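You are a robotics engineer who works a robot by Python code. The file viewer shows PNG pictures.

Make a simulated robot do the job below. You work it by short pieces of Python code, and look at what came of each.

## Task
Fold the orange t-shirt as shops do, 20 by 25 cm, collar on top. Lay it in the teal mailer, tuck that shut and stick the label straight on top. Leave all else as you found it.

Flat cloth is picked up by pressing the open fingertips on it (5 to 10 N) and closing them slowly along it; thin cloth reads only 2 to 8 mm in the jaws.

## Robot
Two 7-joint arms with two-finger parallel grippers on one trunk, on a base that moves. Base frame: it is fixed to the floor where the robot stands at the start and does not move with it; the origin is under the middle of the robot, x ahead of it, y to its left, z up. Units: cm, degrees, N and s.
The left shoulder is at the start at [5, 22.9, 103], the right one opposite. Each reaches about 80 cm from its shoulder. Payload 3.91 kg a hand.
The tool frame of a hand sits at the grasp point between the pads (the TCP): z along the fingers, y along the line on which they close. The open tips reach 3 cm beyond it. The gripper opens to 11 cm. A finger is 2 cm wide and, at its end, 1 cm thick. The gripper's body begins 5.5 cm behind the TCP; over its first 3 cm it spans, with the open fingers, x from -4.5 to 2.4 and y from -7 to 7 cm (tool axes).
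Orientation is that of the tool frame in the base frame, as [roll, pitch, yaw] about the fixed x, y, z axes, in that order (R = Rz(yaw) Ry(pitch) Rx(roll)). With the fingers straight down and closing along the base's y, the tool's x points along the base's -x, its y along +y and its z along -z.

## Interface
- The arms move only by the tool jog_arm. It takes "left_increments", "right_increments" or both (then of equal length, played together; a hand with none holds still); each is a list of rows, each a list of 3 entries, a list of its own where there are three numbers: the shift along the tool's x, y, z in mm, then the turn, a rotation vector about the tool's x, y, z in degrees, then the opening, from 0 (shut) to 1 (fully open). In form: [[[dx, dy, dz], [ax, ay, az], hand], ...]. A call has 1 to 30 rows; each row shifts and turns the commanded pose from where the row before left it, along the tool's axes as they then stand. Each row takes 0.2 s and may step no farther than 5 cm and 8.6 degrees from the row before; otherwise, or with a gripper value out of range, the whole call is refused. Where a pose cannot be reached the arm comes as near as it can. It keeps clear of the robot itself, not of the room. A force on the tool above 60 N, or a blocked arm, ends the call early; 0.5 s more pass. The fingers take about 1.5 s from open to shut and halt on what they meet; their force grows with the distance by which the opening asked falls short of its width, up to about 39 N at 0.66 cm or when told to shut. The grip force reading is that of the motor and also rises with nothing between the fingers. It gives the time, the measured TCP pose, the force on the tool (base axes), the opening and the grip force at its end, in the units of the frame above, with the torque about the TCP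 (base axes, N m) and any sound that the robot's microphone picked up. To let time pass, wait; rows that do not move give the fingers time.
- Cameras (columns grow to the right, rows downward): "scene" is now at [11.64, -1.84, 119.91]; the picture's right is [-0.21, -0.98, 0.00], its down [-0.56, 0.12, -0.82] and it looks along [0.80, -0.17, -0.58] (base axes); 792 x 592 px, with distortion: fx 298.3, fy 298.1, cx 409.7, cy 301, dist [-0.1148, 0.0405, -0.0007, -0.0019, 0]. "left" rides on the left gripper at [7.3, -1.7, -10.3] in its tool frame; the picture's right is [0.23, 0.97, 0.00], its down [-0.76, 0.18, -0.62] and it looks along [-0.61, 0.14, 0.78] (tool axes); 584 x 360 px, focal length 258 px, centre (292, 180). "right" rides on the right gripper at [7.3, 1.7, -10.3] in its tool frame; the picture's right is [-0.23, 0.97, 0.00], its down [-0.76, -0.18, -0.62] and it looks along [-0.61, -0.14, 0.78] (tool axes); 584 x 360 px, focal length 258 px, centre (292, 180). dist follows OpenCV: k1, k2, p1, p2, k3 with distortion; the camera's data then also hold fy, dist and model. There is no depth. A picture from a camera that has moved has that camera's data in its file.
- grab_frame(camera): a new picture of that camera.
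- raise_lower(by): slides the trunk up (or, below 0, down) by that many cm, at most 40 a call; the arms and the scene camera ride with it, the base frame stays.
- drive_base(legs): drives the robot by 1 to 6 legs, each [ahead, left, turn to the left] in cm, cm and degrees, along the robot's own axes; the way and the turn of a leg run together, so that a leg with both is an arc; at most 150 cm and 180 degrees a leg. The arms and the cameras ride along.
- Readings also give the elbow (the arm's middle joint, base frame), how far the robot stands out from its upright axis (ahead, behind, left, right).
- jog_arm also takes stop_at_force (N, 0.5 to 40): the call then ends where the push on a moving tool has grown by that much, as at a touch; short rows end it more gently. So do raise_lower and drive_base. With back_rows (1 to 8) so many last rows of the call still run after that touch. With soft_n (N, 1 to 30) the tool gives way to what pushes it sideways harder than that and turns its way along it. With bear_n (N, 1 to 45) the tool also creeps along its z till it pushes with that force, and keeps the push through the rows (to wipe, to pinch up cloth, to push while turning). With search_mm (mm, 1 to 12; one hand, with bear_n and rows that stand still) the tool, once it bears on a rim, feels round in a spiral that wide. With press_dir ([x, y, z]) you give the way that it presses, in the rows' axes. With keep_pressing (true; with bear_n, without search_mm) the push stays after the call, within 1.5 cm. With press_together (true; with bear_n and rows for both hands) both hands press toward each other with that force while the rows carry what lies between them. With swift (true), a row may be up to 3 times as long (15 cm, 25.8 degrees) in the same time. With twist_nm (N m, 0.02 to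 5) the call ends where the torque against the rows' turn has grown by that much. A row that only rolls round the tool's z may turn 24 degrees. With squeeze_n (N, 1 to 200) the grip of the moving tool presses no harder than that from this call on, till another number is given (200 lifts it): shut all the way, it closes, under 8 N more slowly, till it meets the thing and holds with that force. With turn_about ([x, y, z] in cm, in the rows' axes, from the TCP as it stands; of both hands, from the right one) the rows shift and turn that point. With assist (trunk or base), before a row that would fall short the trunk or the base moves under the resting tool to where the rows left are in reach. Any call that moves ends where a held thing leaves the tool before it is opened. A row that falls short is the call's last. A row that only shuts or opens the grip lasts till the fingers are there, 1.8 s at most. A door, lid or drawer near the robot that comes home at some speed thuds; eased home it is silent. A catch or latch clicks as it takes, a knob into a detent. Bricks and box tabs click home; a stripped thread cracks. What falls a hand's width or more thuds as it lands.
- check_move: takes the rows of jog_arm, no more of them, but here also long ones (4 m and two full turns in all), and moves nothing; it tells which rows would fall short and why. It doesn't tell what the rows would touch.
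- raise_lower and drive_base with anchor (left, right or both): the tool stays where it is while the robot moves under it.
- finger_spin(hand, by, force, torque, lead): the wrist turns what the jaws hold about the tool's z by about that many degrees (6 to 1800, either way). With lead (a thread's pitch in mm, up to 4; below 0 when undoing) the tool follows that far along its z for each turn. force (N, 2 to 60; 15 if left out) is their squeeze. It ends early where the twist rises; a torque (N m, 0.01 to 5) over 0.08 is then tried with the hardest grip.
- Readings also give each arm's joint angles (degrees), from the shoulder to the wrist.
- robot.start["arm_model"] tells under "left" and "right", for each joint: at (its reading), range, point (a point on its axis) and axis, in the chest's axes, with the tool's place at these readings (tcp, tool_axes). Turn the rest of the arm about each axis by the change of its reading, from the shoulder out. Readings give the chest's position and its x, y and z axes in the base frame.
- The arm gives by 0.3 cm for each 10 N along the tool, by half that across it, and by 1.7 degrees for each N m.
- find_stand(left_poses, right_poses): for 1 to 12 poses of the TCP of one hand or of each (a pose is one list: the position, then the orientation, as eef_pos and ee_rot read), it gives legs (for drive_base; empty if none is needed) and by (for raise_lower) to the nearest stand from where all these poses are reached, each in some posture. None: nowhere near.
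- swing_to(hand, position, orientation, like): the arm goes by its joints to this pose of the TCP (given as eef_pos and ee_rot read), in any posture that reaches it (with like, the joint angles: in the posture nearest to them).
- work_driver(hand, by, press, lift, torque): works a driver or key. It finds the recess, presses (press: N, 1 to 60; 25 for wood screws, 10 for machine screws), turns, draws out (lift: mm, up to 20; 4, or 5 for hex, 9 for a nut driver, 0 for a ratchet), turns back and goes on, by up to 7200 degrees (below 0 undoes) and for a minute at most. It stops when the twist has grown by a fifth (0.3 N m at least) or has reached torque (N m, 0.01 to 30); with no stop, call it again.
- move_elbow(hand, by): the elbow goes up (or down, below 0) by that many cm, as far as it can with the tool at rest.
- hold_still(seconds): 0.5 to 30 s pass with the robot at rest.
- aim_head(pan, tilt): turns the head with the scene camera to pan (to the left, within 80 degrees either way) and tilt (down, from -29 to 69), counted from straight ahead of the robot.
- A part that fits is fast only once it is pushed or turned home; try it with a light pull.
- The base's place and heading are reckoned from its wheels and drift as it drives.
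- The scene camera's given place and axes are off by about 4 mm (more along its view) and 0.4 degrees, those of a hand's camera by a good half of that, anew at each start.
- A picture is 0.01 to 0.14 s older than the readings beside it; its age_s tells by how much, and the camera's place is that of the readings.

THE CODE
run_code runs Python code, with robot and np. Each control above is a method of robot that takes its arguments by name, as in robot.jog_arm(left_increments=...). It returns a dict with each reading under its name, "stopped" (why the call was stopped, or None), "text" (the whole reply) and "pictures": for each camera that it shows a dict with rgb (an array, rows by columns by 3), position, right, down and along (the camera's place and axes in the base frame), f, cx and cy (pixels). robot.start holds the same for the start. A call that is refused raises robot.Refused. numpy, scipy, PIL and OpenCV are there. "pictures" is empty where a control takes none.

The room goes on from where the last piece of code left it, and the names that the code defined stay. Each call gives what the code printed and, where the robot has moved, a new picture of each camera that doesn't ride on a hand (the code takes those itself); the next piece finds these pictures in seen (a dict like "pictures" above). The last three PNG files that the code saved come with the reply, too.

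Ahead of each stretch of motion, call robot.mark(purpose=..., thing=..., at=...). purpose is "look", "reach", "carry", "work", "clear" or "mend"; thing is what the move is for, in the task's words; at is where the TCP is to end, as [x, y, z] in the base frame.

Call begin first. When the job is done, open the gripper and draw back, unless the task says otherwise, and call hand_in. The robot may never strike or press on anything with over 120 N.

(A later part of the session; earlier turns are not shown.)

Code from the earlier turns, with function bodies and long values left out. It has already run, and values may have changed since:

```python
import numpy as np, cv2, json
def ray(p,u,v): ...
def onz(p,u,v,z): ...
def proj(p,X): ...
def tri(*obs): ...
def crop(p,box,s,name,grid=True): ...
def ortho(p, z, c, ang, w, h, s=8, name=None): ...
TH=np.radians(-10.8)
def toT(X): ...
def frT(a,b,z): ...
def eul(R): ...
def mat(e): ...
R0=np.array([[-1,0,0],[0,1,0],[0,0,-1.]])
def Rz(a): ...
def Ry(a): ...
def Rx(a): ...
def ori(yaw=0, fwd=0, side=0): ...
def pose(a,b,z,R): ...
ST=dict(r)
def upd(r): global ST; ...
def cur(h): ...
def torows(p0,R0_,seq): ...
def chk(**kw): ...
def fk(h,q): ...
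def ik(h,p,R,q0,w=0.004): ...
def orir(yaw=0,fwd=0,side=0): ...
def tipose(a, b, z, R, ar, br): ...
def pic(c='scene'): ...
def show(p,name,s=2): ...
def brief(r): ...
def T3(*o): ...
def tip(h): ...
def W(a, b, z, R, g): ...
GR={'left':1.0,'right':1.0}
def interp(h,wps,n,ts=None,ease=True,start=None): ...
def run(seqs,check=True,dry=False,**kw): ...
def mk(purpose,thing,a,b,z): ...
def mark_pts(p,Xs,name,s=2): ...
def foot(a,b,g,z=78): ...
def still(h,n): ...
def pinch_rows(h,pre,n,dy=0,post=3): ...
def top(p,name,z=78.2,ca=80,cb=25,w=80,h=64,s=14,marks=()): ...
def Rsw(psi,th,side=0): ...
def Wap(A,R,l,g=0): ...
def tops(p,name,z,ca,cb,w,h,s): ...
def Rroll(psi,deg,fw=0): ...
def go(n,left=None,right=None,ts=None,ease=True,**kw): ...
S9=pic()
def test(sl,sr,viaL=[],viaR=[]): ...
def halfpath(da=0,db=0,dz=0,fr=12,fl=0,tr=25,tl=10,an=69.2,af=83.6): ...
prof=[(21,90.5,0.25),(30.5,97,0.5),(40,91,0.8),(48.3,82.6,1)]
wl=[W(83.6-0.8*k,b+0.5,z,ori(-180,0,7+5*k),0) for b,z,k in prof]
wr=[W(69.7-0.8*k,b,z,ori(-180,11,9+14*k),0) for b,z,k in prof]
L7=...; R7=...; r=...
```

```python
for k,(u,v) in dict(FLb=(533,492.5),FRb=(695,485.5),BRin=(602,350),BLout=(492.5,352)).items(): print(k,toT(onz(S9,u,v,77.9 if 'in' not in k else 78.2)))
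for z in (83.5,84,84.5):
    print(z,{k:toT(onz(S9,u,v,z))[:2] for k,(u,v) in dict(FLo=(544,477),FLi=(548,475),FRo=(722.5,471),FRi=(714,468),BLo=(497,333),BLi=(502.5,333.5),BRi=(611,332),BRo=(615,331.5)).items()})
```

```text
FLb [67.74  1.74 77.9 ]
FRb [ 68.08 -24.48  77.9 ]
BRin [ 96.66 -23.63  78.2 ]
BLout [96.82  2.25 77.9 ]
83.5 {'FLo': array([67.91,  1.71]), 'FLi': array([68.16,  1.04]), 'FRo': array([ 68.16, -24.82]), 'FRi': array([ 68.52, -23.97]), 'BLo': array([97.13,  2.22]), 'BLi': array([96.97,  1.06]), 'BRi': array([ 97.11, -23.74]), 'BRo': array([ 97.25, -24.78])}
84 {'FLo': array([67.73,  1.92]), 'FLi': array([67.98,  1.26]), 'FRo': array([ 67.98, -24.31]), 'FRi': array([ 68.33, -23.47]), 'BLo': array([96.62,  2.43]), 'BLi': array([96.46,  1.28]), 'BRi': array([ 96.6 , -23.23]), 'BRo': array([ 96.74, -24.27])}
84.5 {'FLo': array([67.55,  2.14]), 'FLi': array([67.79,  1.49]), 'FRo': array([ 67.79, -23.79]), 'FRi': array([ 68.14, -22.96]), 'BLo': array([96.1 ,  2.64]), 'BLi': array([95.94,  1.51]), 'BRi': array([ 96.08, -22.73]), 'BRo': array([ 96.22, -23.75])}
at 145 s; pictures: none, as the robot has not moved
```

```python
RF=ori(-180,0,12); RN=ori(-180,11,12)
mk('reach','orange t-shirt',82.5,32,81.5)
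r=go(7,left=[W(82.4,32.5,79.1,RF,4.6)],right=[W(68.5,31.2,79.3,RN,4.6)])
if r:
    r=robot.jog_arm(left_increments=still('left',7),right_increments=still('right',7),bear_n=6); brief(r); print(tip('left'),tip('right'))
    L7=pic('left');R7=pic('right'); crop(L7,(150,10,450,220),4,'l.png'); crop(R7,(140,10,440,220),4,'r.png')
```

```text
t 147.1 stopped: None
l T [82.43 31.94 82.  ] rot [-167.8, -0.2, -11.0] F [-0.7, -0.4, 0.9] w 4.55 gf 0.1 q [91.1, 19.7, -103.1, 88.0, 86.7, -88.6, -111.9]
r T [67.99 30.61 82.19] rot [-167.7, -10.8, -13.2] F [-3.3, 2.4, -0.9] w 4.64 gf 0.1 q [75.9, 8.5, -90.7, 112.8, -117.7, 84.1, 106.0]
["left joints allow a turn about the tool's z of: [60.0, -280.0]", "right joints allow a turn about the tool's z of: [90.0, -290.0]"]
 tip left [82.45 32.58 79.07]
 tip right [68.56 31.23 79.31]
t 148.7 stopped: None
l T [82.43 32.02 81.34] rot [-167.8, -0.2, -11.0] F [-0.2, 0.1, 4.2] w 4.55 gf 0.0 q [90.4, 19.7, -103.4, 87.8, 86.1, -88.0, -111.9]
r T [68.06 30.73 81.67] rot [-168.0, -10.8, -13.2] F [-3.0, 1.7, 4.0] w 4.64 gf 0.0 q [75.5, 8.2, -91.2, 112.1, -118.2, 83.9, 105.8]
["left joints allow a turn about the tool's z of: [60.0, -280.0]", "right joints allow a turn about the tool's z of: [100.0, -290.0]"]
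[82.44 32.66 78.41] [68.63 31.33 78.79]
at 149 s; pictures: scene, l.png, r.png
```

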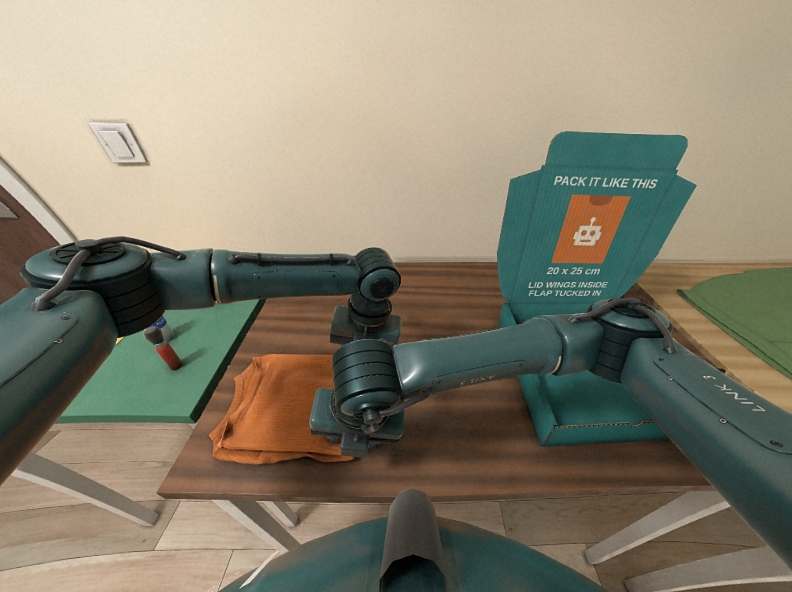

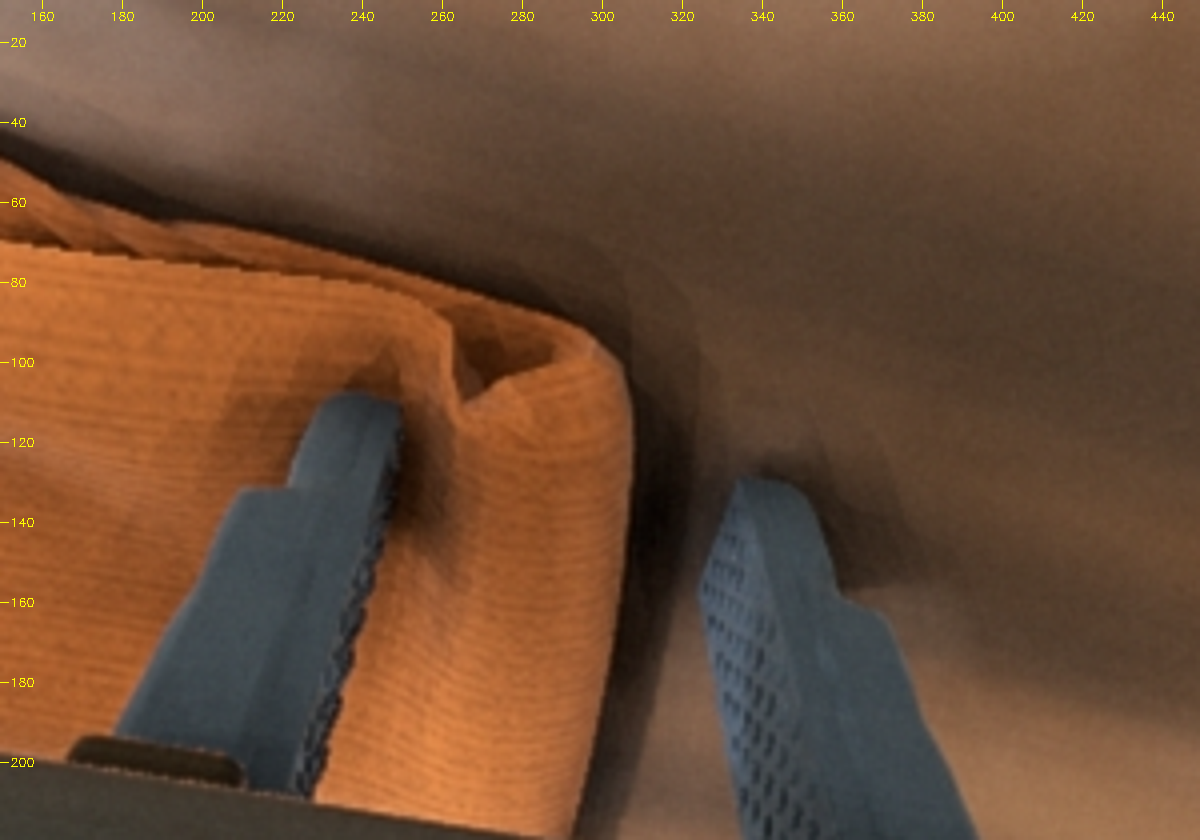

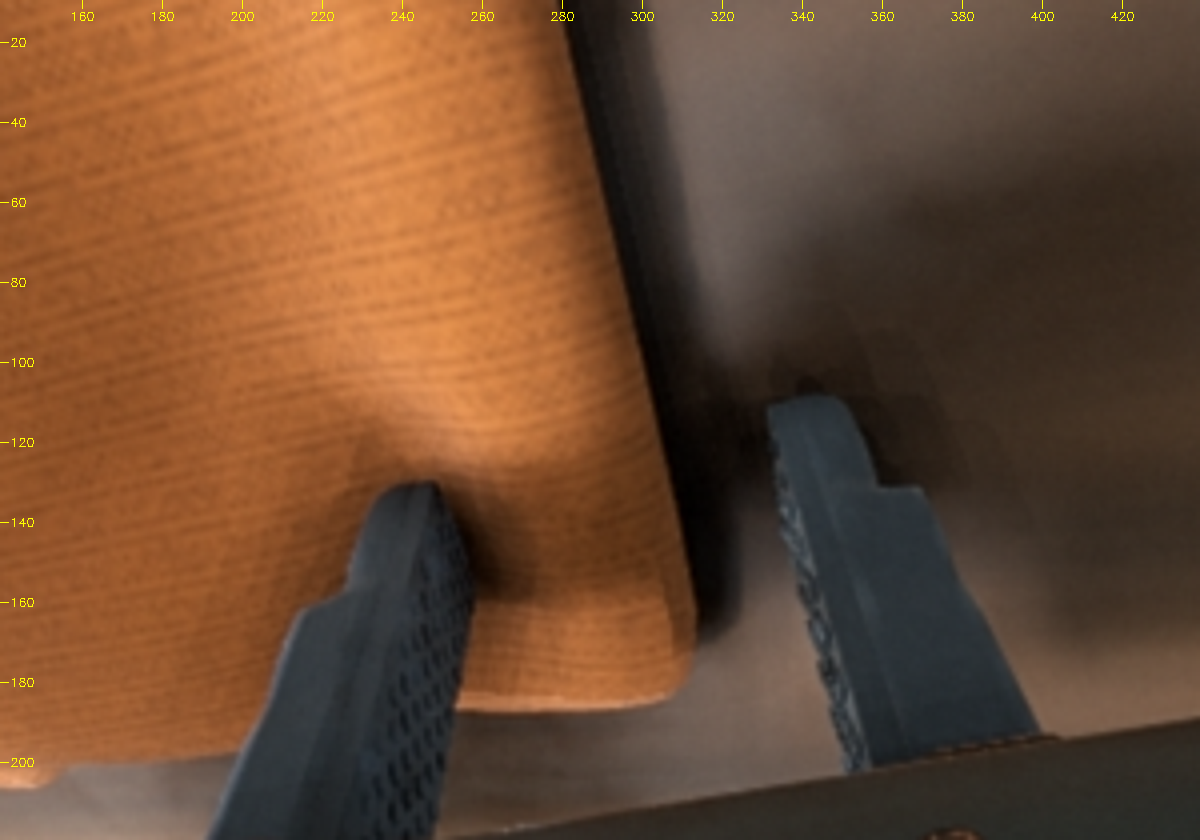

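```python
r=robot.jog_arm(left_increments=pinch_rows('left',0,11,dy=-1.7,post=3),right_increments=pinch_rows('right',0,11,dy=-1.7,post=3),bear_n=5,squeeze_n=15); GR.update(left=0,right=0); brief(r); print(tip('left'),tip('right'))
L7=pic('left');R7=pic('right'); crop(L7,(150,10,450,220),4,'l.png'); crop(R7,(140,10,440,220),4,'r.png')
```

```text
t 151.9 stopped: None
l T [82.43 33.64 81.55] rot [-168.0, -0.1, -11.0] F [-0.4, -1.2, 5.9] w 0.75 gf 18.8 q [90.6, 22.7, -103.2, 89.6, 85.8, -88.0, -113.1]
r T [68.2  32.4  81.72] rot [-167.5, -11.2, -13.4] F [-2.0, 0.6, 4.9] w 0.78 gf 15.6 q [75.3, 5.3, -91.0, 109.3, -118.8, 83.7, 105.9]
["left joints allow a turn about the tool's z of: [50.0, -290.0]", "right joints allow a turn about the tool's z of: [100.0, -290.0]"]
[82.43 34.26 78.62] [68.79 33.03 78.85]
at 152 s; pictures: scene, l.png, r.png
```

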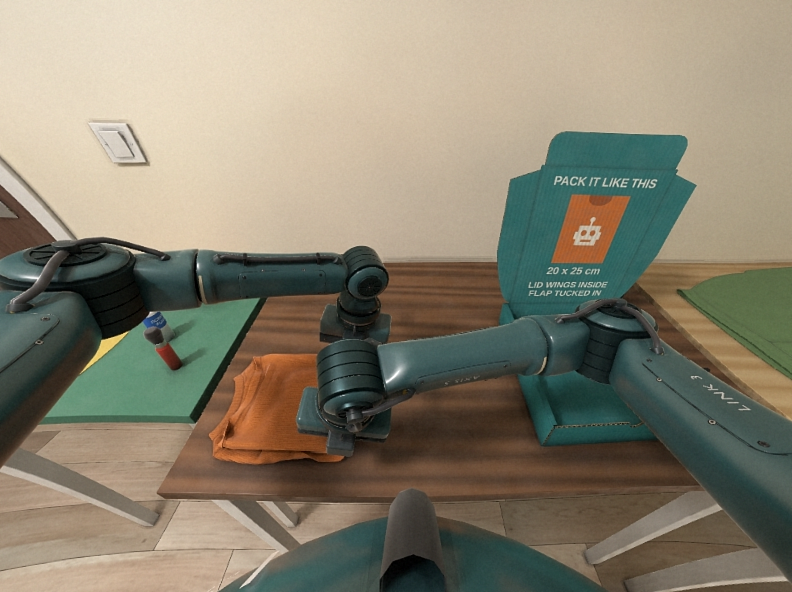

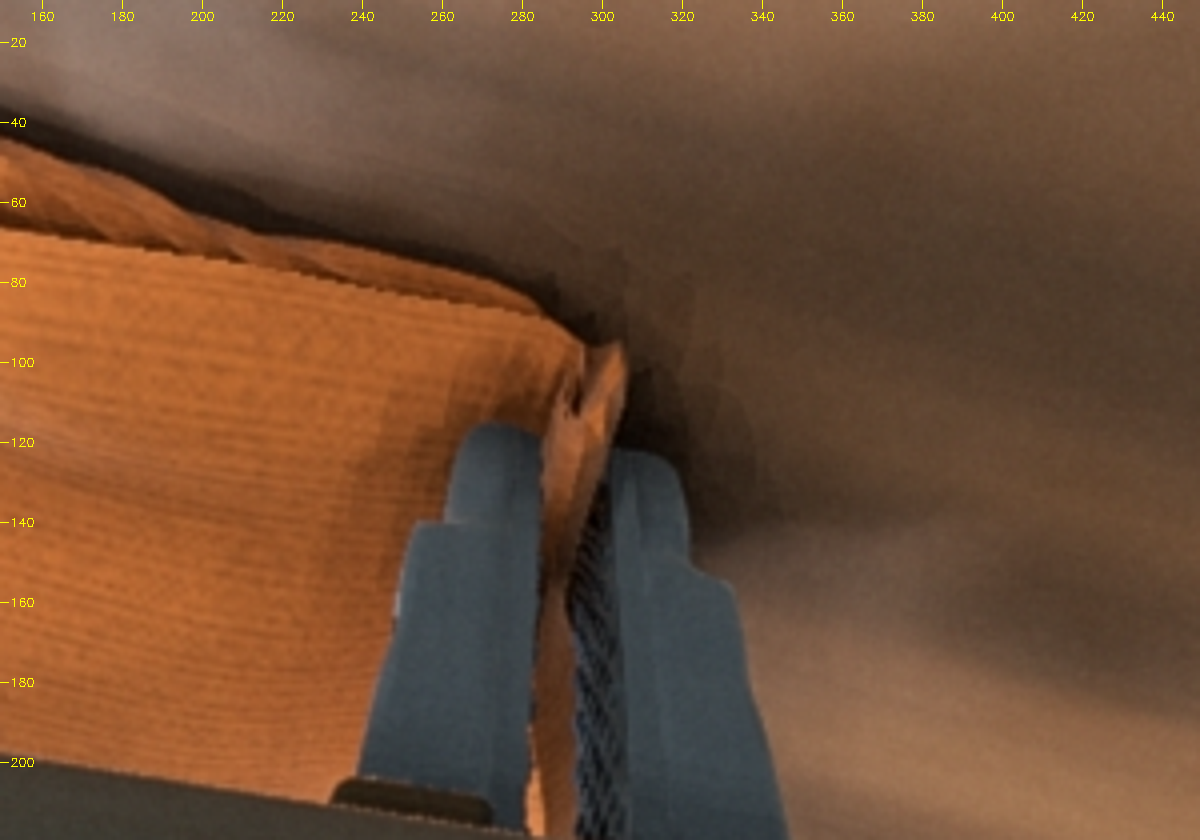

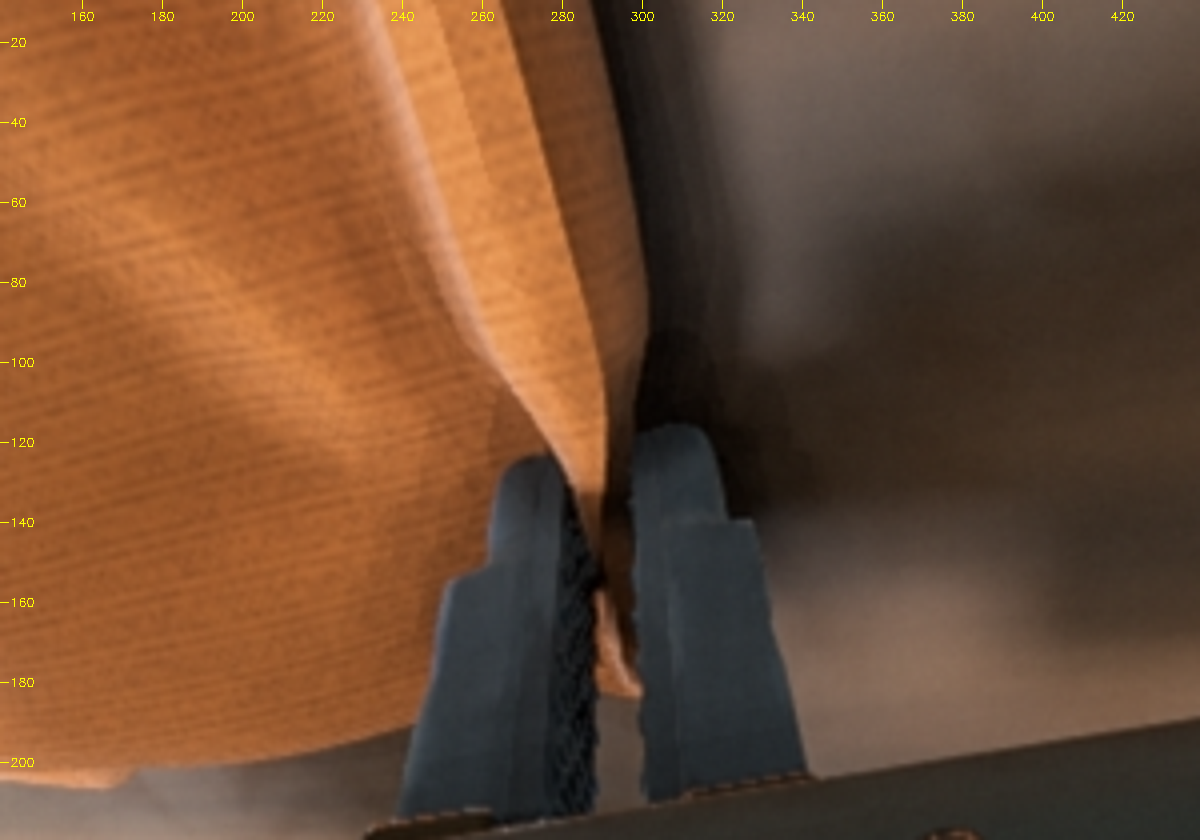

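```python
def Rc(th,fwd,side): return Rz(np.degrees(TH))@Rz(th-90)@Ry(-fwd)@Rx(side)@Rz(-90)@R0
def pair(a,b,z,th,fwd,g=0,hs=6.85,sl=-4,sr=8,dz=0):
    e=np.array([np.cos(np.radians(th)),np.sin(np.radians(th))])
    return W(a+hs*e[0],b+hs*e[1],z+dz,Rc(th,fwd,sl),g),W(a-hs*e[0],b-hs*e[1],z,Rc(th,fwd,sr),g)
print(eul(Rc(0,-12,11)),ST['right_ee_rot'])
# emulate trunk +15 (targets 15 lower), later also base shift (-4,-30.5)
pp=[pair(76,33,101.5-15,4,-6),pair(79,28,106-15,35,5),pair(83,22,108.5-15,70,15),pair(85,19.3,108.5-15,90,22)]
sh=np.array([4,30.5])
for a,z,f in ((92,104,40),(94.5,100,42),(90,97,40),(83,90.5,32),(76,83,23),(73.3,80.5,18)): pp.append(pair(a+sh[0],-11.2+sh[1],z-15,90,f))
print(chk(left=[p[0] for p in pp],right=[p[1] for p in pp]))
print(ST['trunk travel left (down, up)'])
```

```text
[-167.78  -10.76  -13.11] [-167.5, -11.2, -13.4]
every row is in reach
[-29.0, 21.3]
at 152 s; pictures: scene
```

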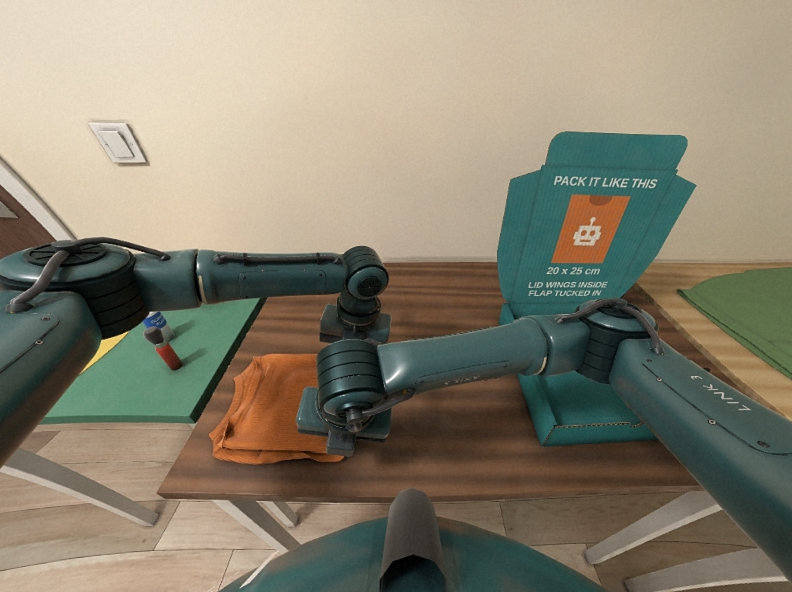

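```python
mk('carry','orange t-shirt',84,26,111)
r=robot.raise_lower(by=15); upd(r); print(r['stopped'],tip('left'),tip('right'),r['left_grip_width'],r['right_grip_width'])
pp=[pair(76,33,101.5,4,-6),pair(79,28,106,35,5),pair(83,22,108.5,70,15),pair(85,19.3,108.5,90,22)]
r=go(24,left=[p[0] for p in pp],right=[p[1] for p in pp],ts=[0.2,0.5,0.8,1])
if r:
    S7=pic();L7=pic('left');R7=pic('right'); show(L7,'l.png'); show(R7,'r.png'); crop(S7,(280,250,560,480),4.5,'s.png')
```

```text
None [82.45 34.35 93.4 ] [68.74 33.06 93.5 ] 0.72 0.7
t 160.2 stopped: None
l T [ 83.8   26.32 111.3 ] rot [157.6, 3.5, 77.5] F [-0.4, -0.5, 0.6] w 0.7 gf 17.2 q [104.6, 23.9, -94.7, 101.6, 82.3, -79.8, -12.1]
r T [ 83.89  12.03 111.3 ] rot [157.8, -7.7, 82.1] F [-1.2, 1.3, -2.1] w 0.64 gf 17.4 q [90.9, 38.2, -78.4, 108.6, -103.2, 86.0, -21.3]
["left joints allow a turn about the tool's z of: [160.0, -200.0]", "right joints allow a turn about the tool's z of: [200.0, -150.0]"]
 tip left [ 84.94  26.12 108.53]
 tip right [ 85.    12.46 108.55]
at 161 s; pictures: scene, l.png, r.png, s.png
```

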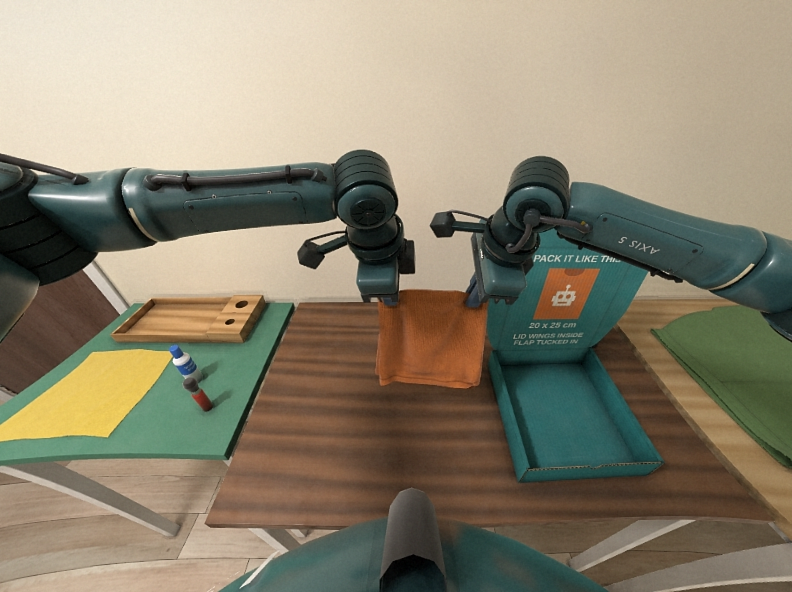

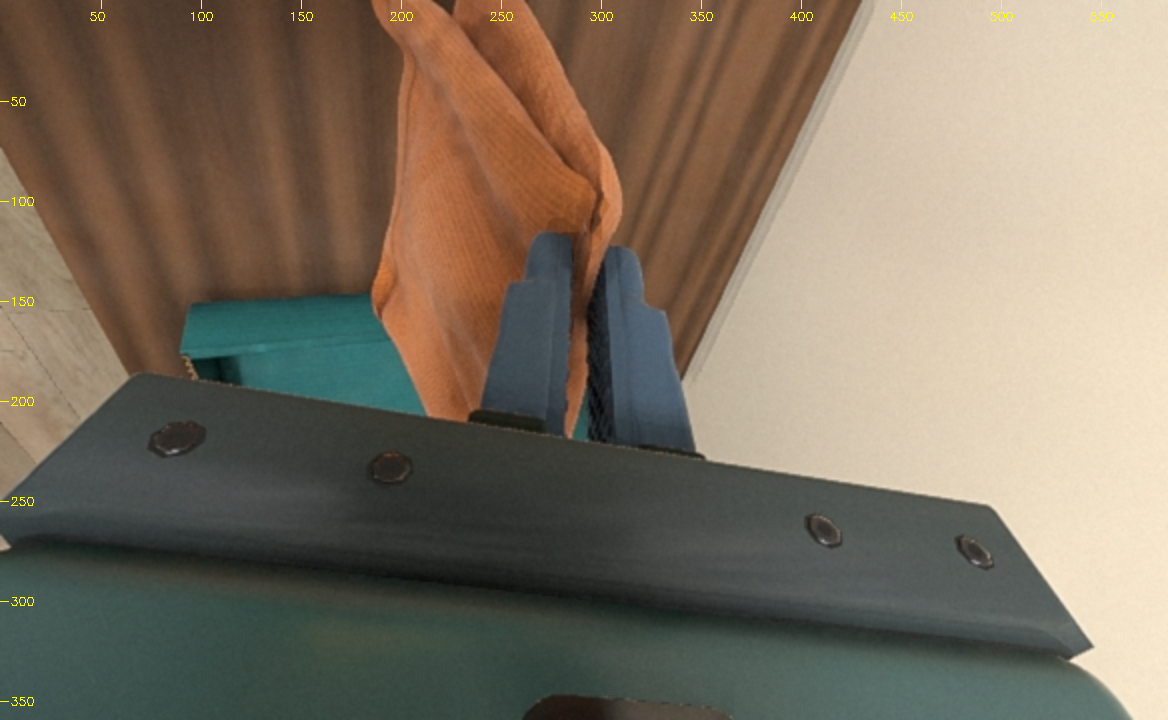

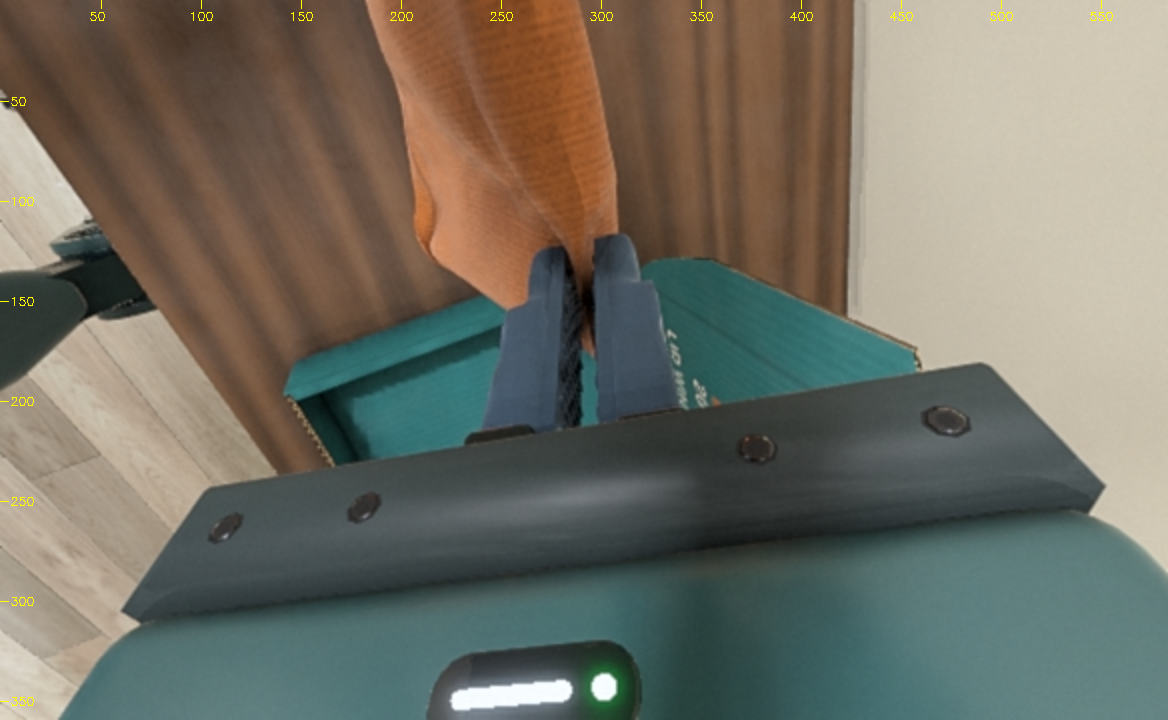

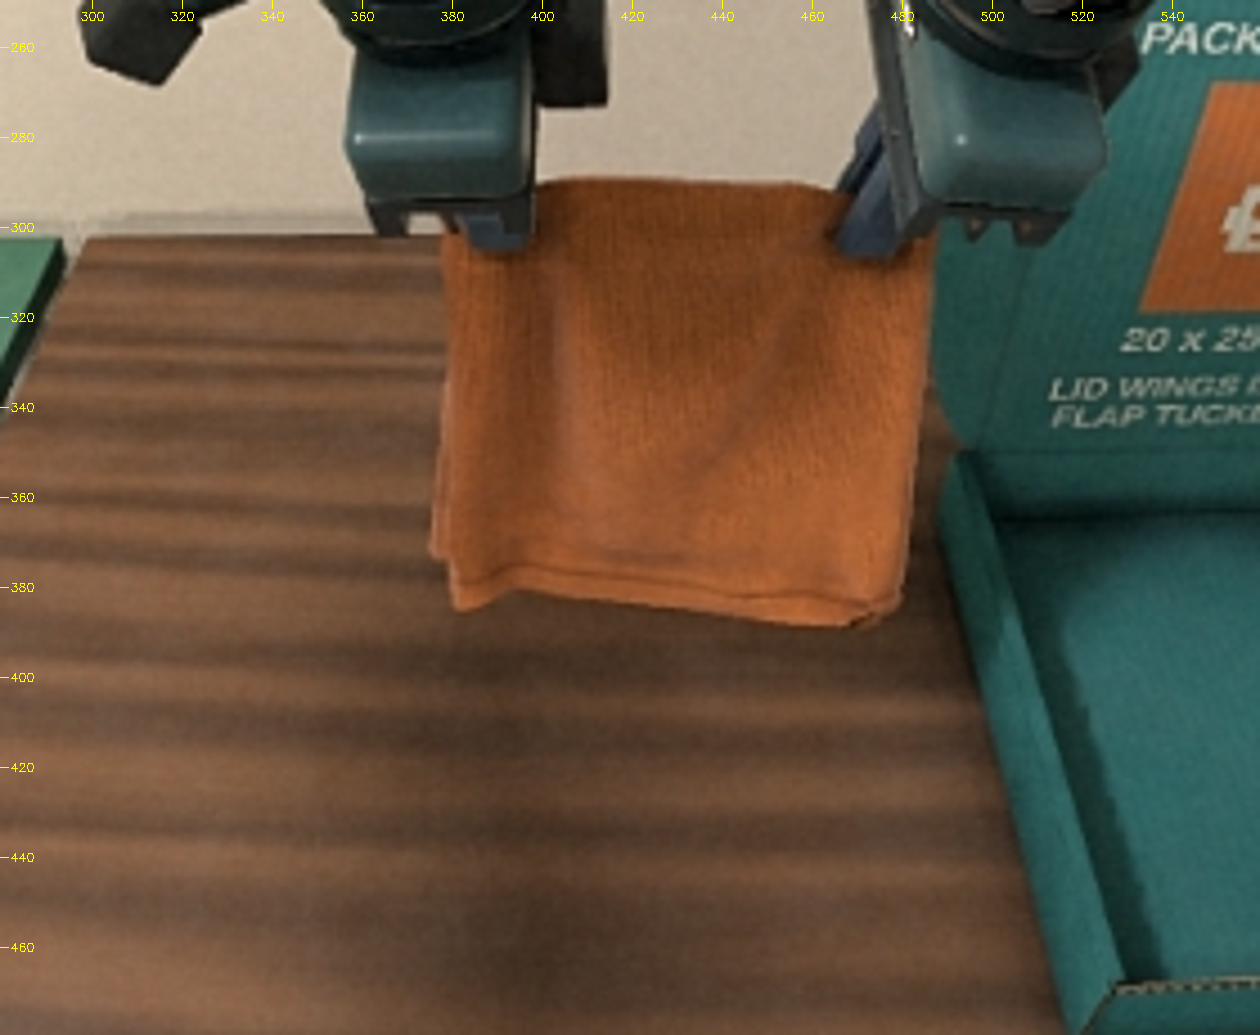

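```python
c,e=T3((S7,470,388.5),(L7,187,150),(R7,210,122)); print(c,e, T3((S7,381.5,385),(L7,187,2)))
mk('carry','orange t-shirt',80,-11,111)
if c[2]>85:
    r=robot.drive_base(legs=[[-4,-30.4,-0.3]]); brief(r); print(toT(r['robot x, y, heading']),tip('left'),tip('right'),r['stands out'])
    S7=pic();L7=pic('left');R7=pic('right'); show(L7,'l.png'); show(R7,'r.png'); crop(S7,(290,180,560,470),4.5,'s.png')
```

```text
[80.72 10.93 89.86] [0.18, 0.3, 0.24] (array([81.19, 28.28, 90.54]), [0.16, 0.16])
t 164.7 stopped: None
l T [ 79.89  -4.5  111.31] rot [157.6, 3.5, 77.3] F [-0.4, -0.5, 0.3] w 0.7 gf 17.5 q [104.6, 23.9, -94.7, 101.5, 82.3, -79.8, -12.4]
r T [ 79.9  -18.81 111.28] rot [157.9, -7.7, 81.9] F [-1.4, 1.5, -1.8] w 0.64 gf 16.9 q [90.8, 38.3, -78.4, 108.6, -103.2, 86.0, -21.3]
[ 30.8  -8.6 -10.6] [ 81.03  -4.71 108.54] [ 81.01 -18.39 108.53] [52.0, 30.0, 39.0, 47.0]
at 165 s; pictures: scene, l.png, r.png, s.png
```

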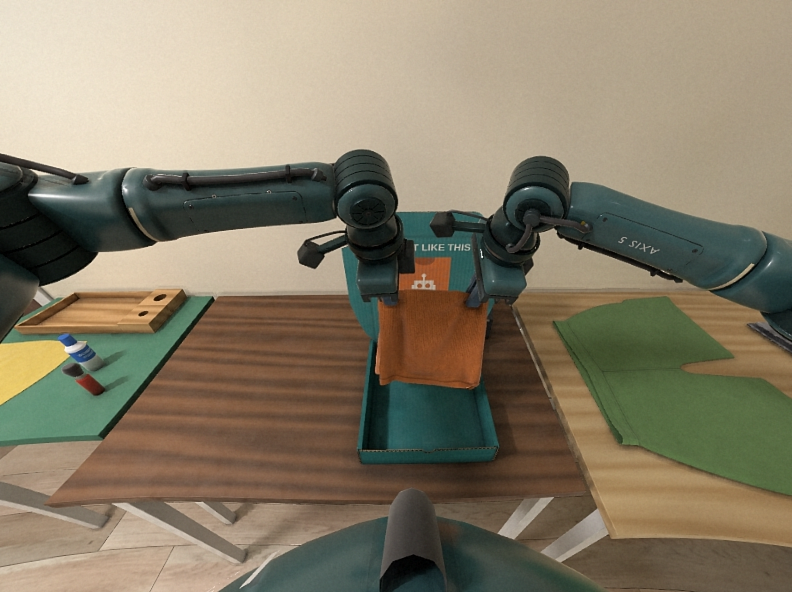

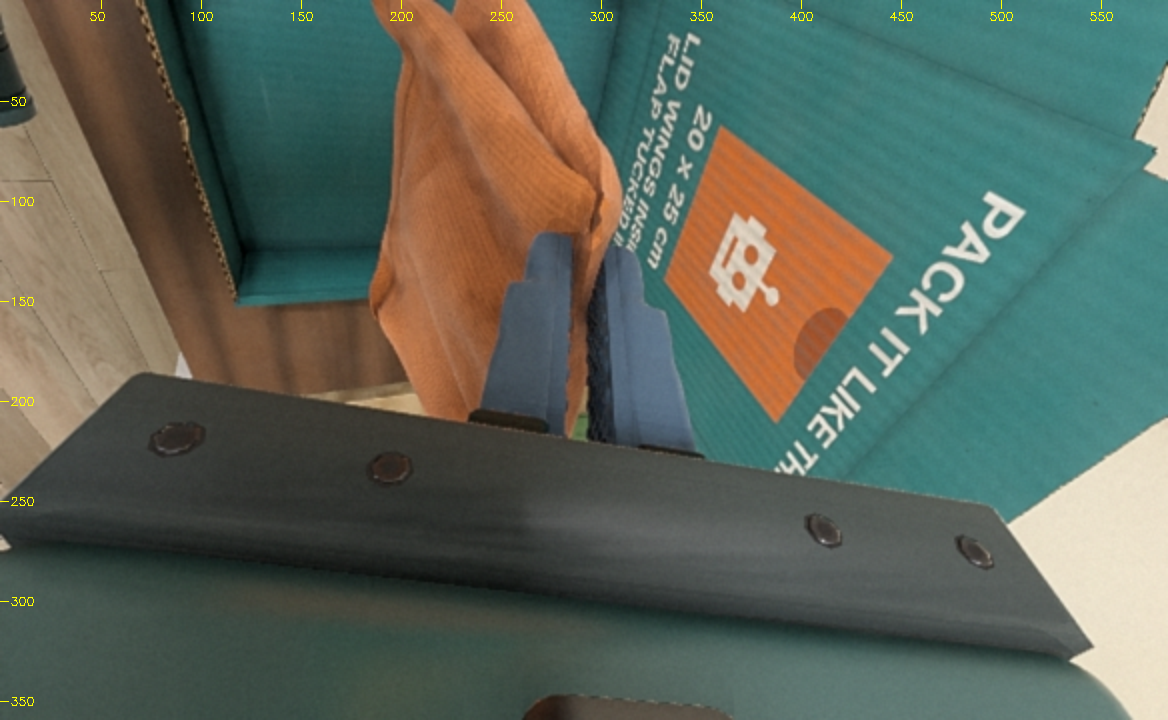

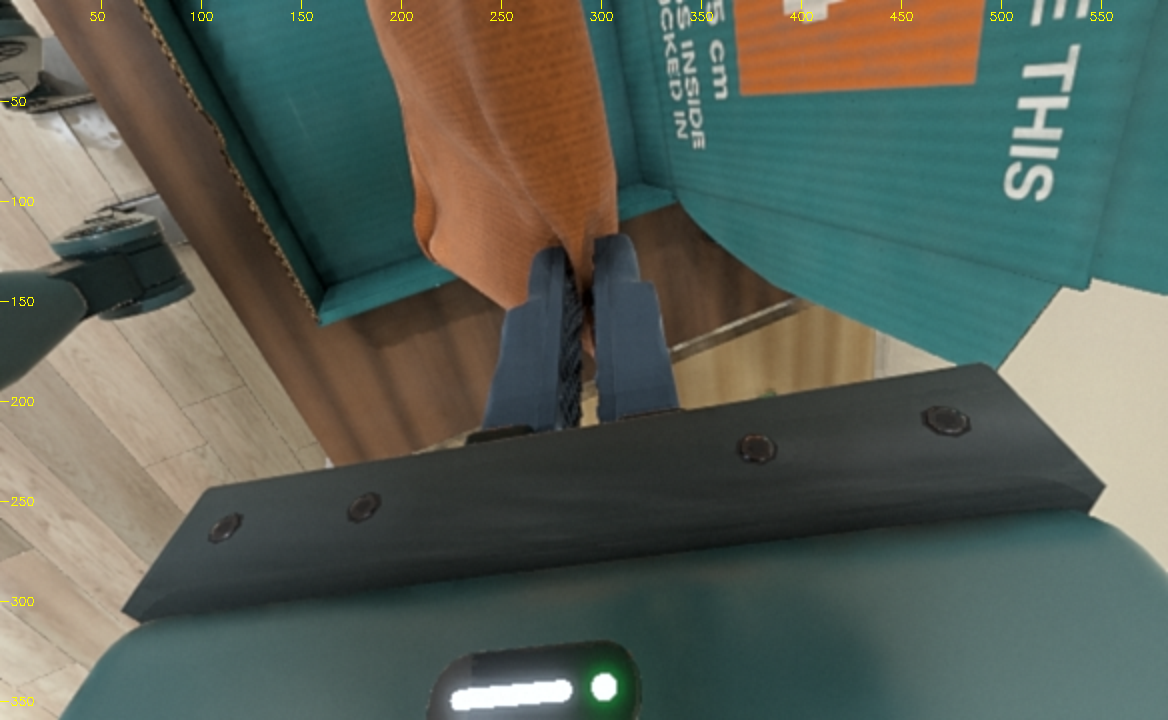

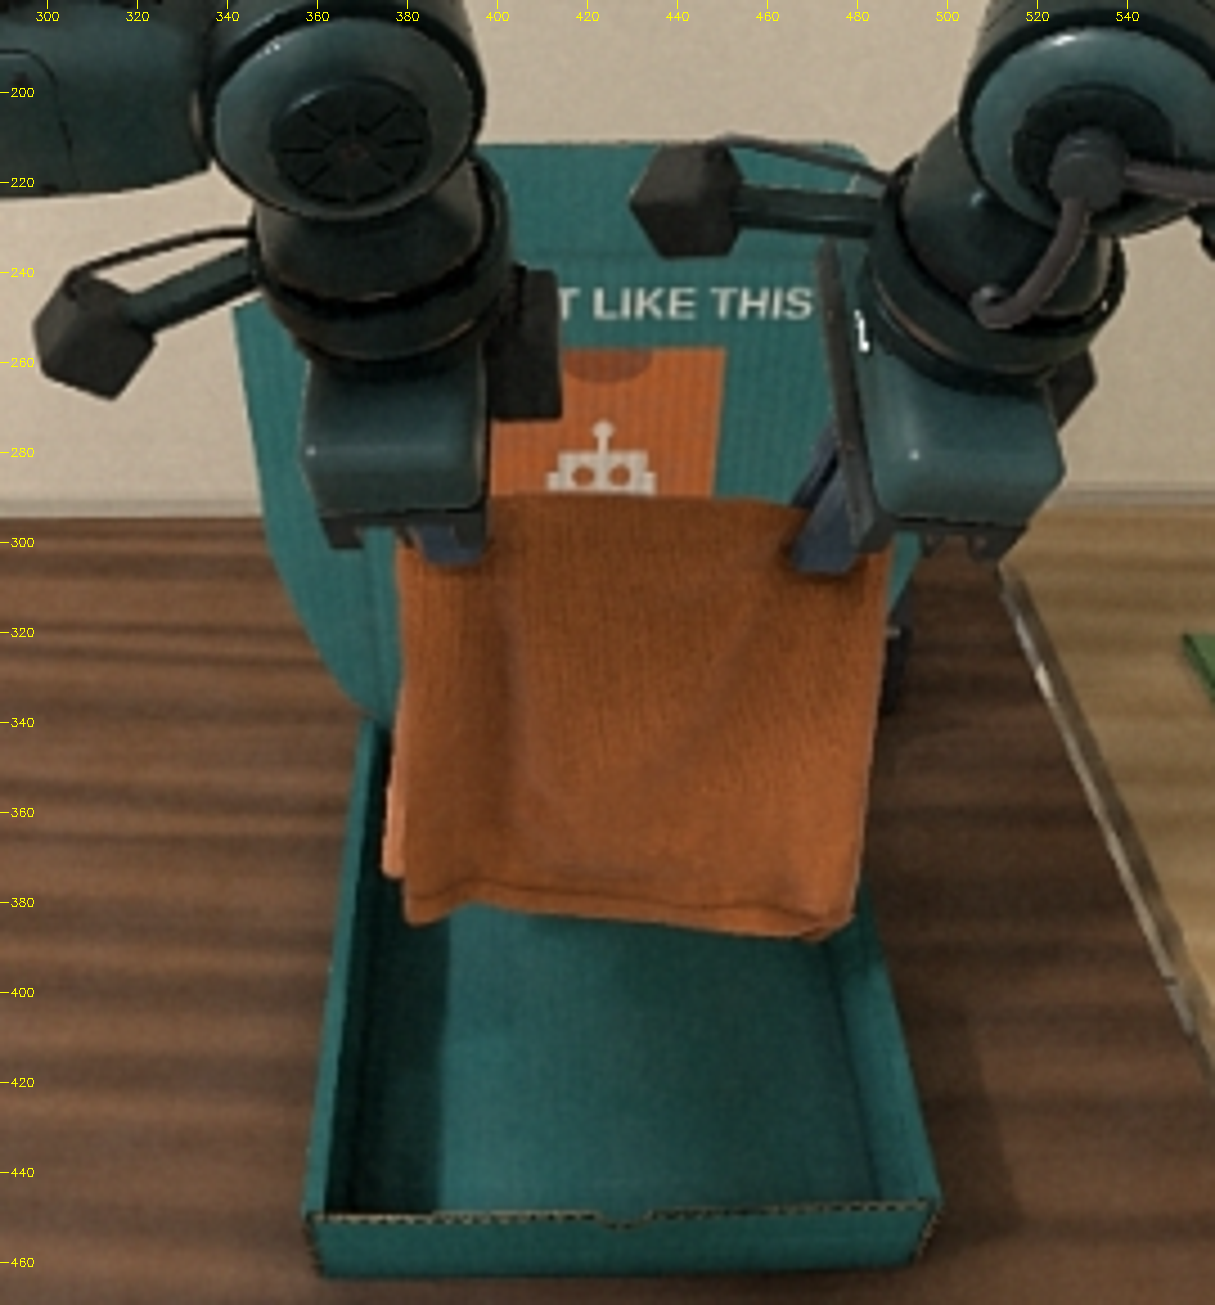

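```python
print('FRtop',T3((S7,498.5,446),(L7,117,151),(R7,159,161)))
print('FLb',toT(onz(S7,361,463.3,77.9)),'FRb',toT(onz(S7,494,460,77.9)),'FLt',toT(onz(S7,357,449.5,83.7)),'FRt',toT(onz(S7,498.5,446.5,83.7)),'BLt',toT(onz(S7,369.5,340,83.7)))
print('pic TR',T3((S7,450.5,256.5),(L7,388.5,211),(R7,487,41)))
print('pic BR',T3((L7,331,139),(R7,369,48)))
print('hinge R',toT(onz(R7,338,100,83.7)),'floor BR',toT(onz(R7,320,91,78.2)))
print('lid TR',[toT(onz(R7,544,145,z)) for z in(111.5,112,112.5)])
print('collar half lower left',T3((S7,375,373),(L7,228,2)))
```

```text
FRtop (array([ 67.82, -24.41,  83.76]), [0.45, 0.57, 0.24])
FLb [67.53  1.51 77.9 ] FRb [ 68.01 -25.06  77.9 ] FLt [67.66  1.63 83.7 ] FRt [ 68.07 -24.8   83.7 ] BLt [96.18  2.23 83.7 ]
pic TR (array([ 97.49, -16.82, 107.09]), [0.23, 0.2, 0.16])
pic BR (array([ 97.63, -17.11,  92.02]), [0.21, 0.21])
hinge R [ 96.97 -24.4   83.7 ] floor BR [ 96.51 -23.4   78.2 ]
lid TR [array([ 98.64, -24.32, 111.5 ]), array([ 97.66, -23.8 , 112.  ]), array([ 96.68, -23.29, 112.5 ])]
collar half lower left (array([80.65, -1.45, 90.36]), [0.42, 0.42])
at 165 s; pictures: none, as the robot has not moved
```

```python
mk('carry','orange t-shirt',92.7,-11.2,104.5)
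pp=[pair(89,-11.2,106.5,90,34),pair(94.5,-11.15,102,90,44)]
r=go(12,left=[p[0] for p in pp],right=[p[1] for p in pp],ts=[0.5,1])
if r:
    S7=pic();L7=pic('left');R7=pic('right'); show(L7,'l.png'); show(R7,'r.png'); crop(S7,(310,220,540,470),4.5,'s.png')
```

```text
t 168.3 stopped: None
l T [ 92.39  -4.09 104.09] rot [136.0, 3.0, 76.4] F [-0.9, -0.3, 0.4] w 0.67 gf 16.4 q [94.5, 19.4, -103.8, 86.7, 51.2, -60.8, -9.2]
r T [ 92.37 -18.46 104.1 ] rot [135.6, -5.6, 84.9] F [-0.2, 1.0, -2.1] w 0.61 gf 17.2 q [80.9, 32.9, -85.4, 93.3, -134.3, 62.5, -23.9]
["left joints allow a turn about the tool's z of: [180.0, -250.0]", "right joints allow a turn about the tool's z of: [230.0, -180.0]"]
 tip left [ 94.47  -4.3  101.93]
 tip right [ 94.44 -18.04 101.97]
at 169 s; pictures: scene, l.png, r.png, s.png
```

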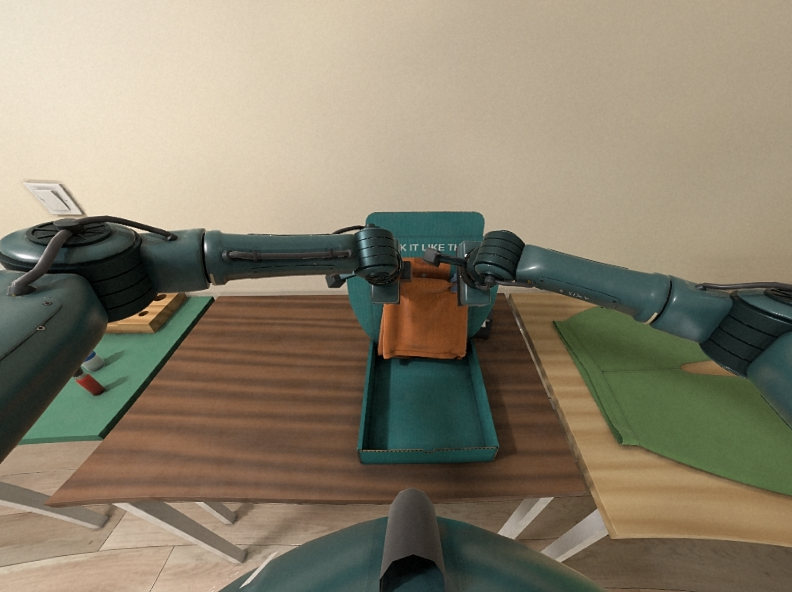

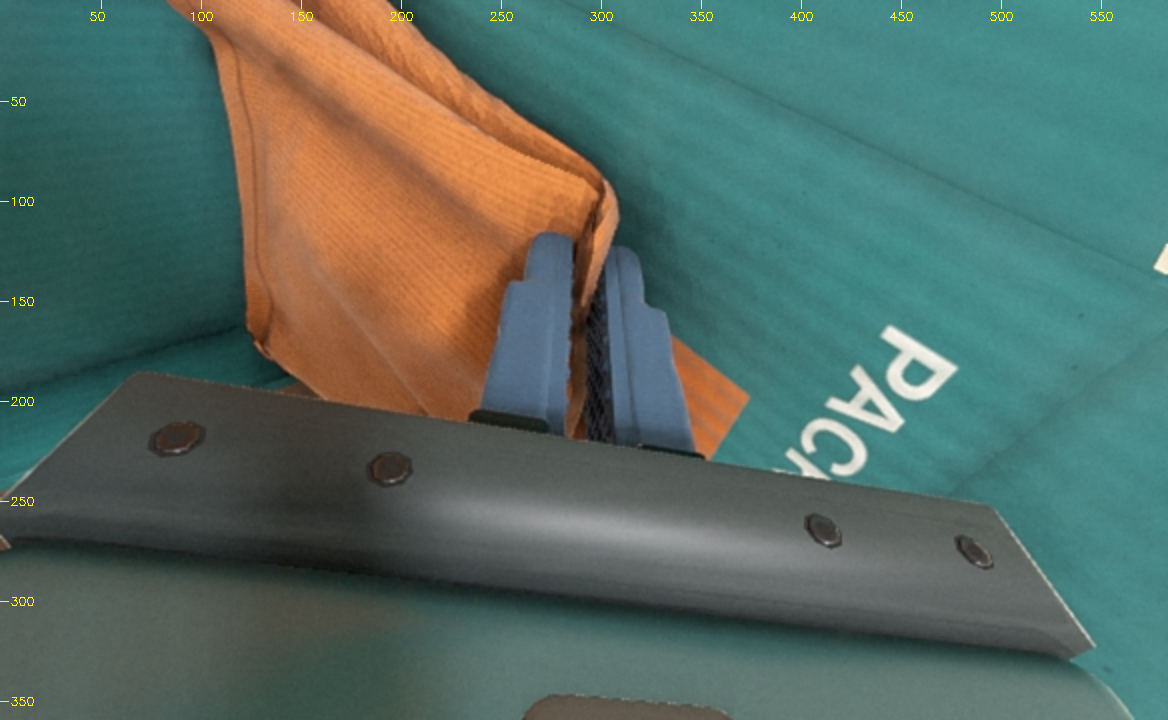

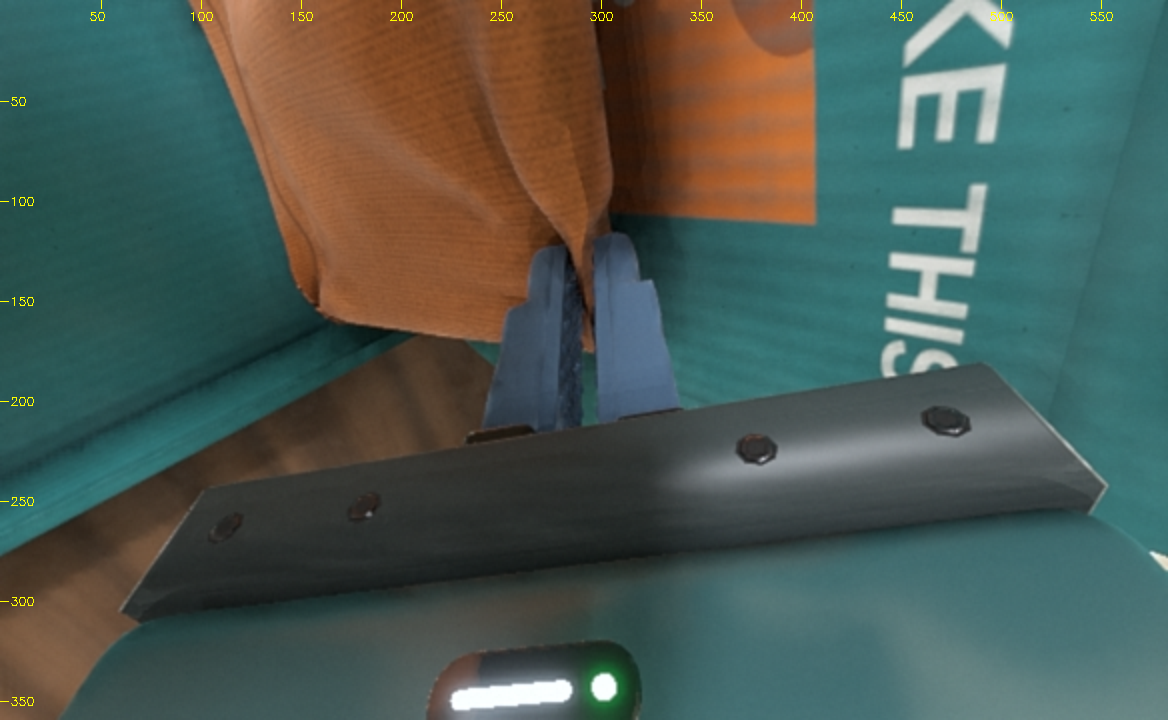

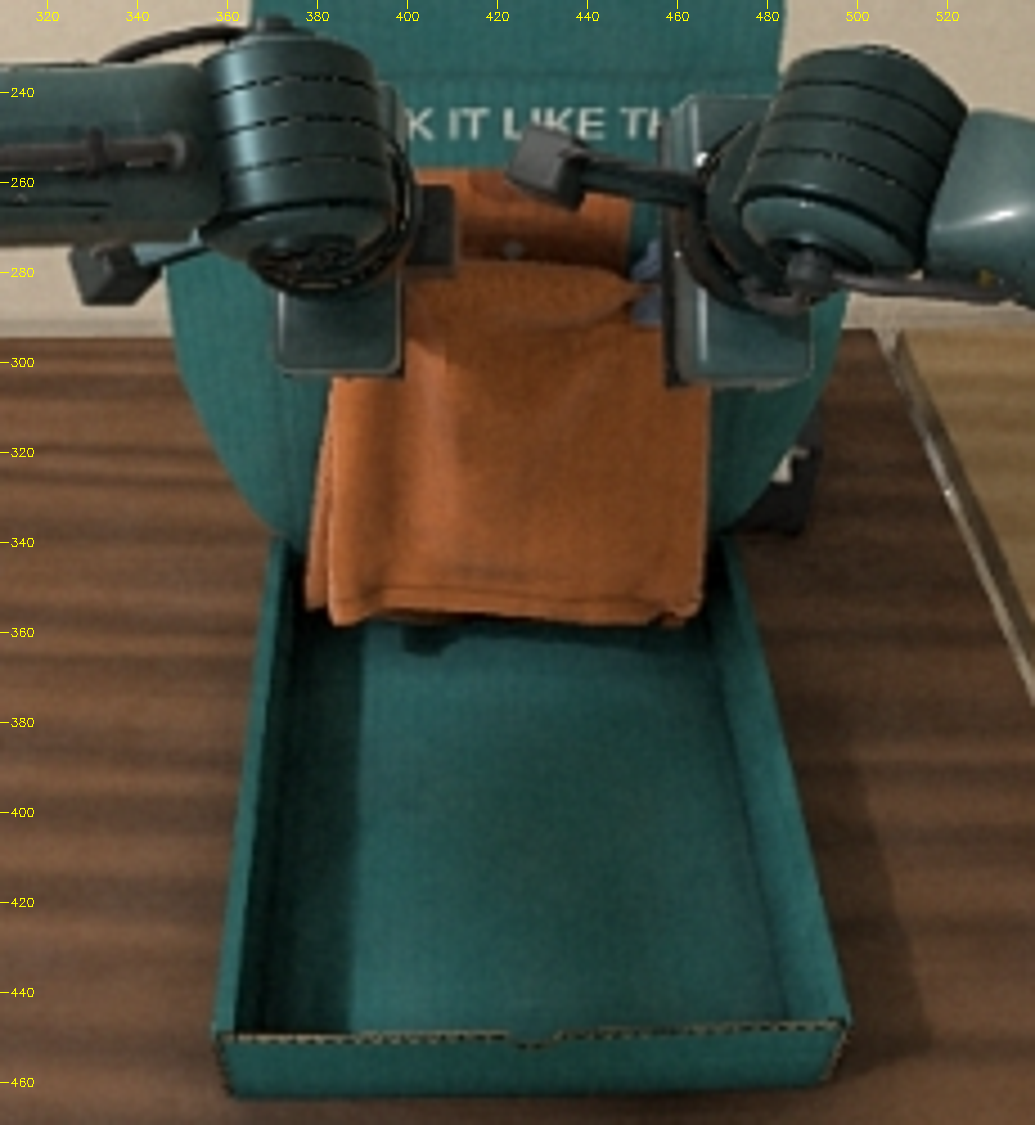

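```python
print('hem R',T3((S7,460,357.5),(L7,127,172),(R7,154,151)))
print('hem L',T3((S7,384,358),(L7,84,0)))
print('collar half L',[toT(onz(S7,378,354,z)) for z in(81,82,83,84)])
print('lid pic TR',T3((S7,450,256.5),(L7,375,199),(R7,407,112)))
```

```text
hem R (array([ 90.23, -20.18,  83.38]), [0.29, 0.57, 0.3])
hem L (array([89.48, -2.14, 84.64]), [0.16, 0.16])
collar half L [array([93.88,  0.02, 81.  ]), array([92.98, -0.12, 82.  ]), array([92.09, -0.26, 83.  ]), array([91.19, -0.4 , 84.  ])]
lid pic TR (array([109.32, -18.82, 102.42]), [1.65, 3.28, 2.81])
at 169 s; pictures: none, as the robot has not moved
```

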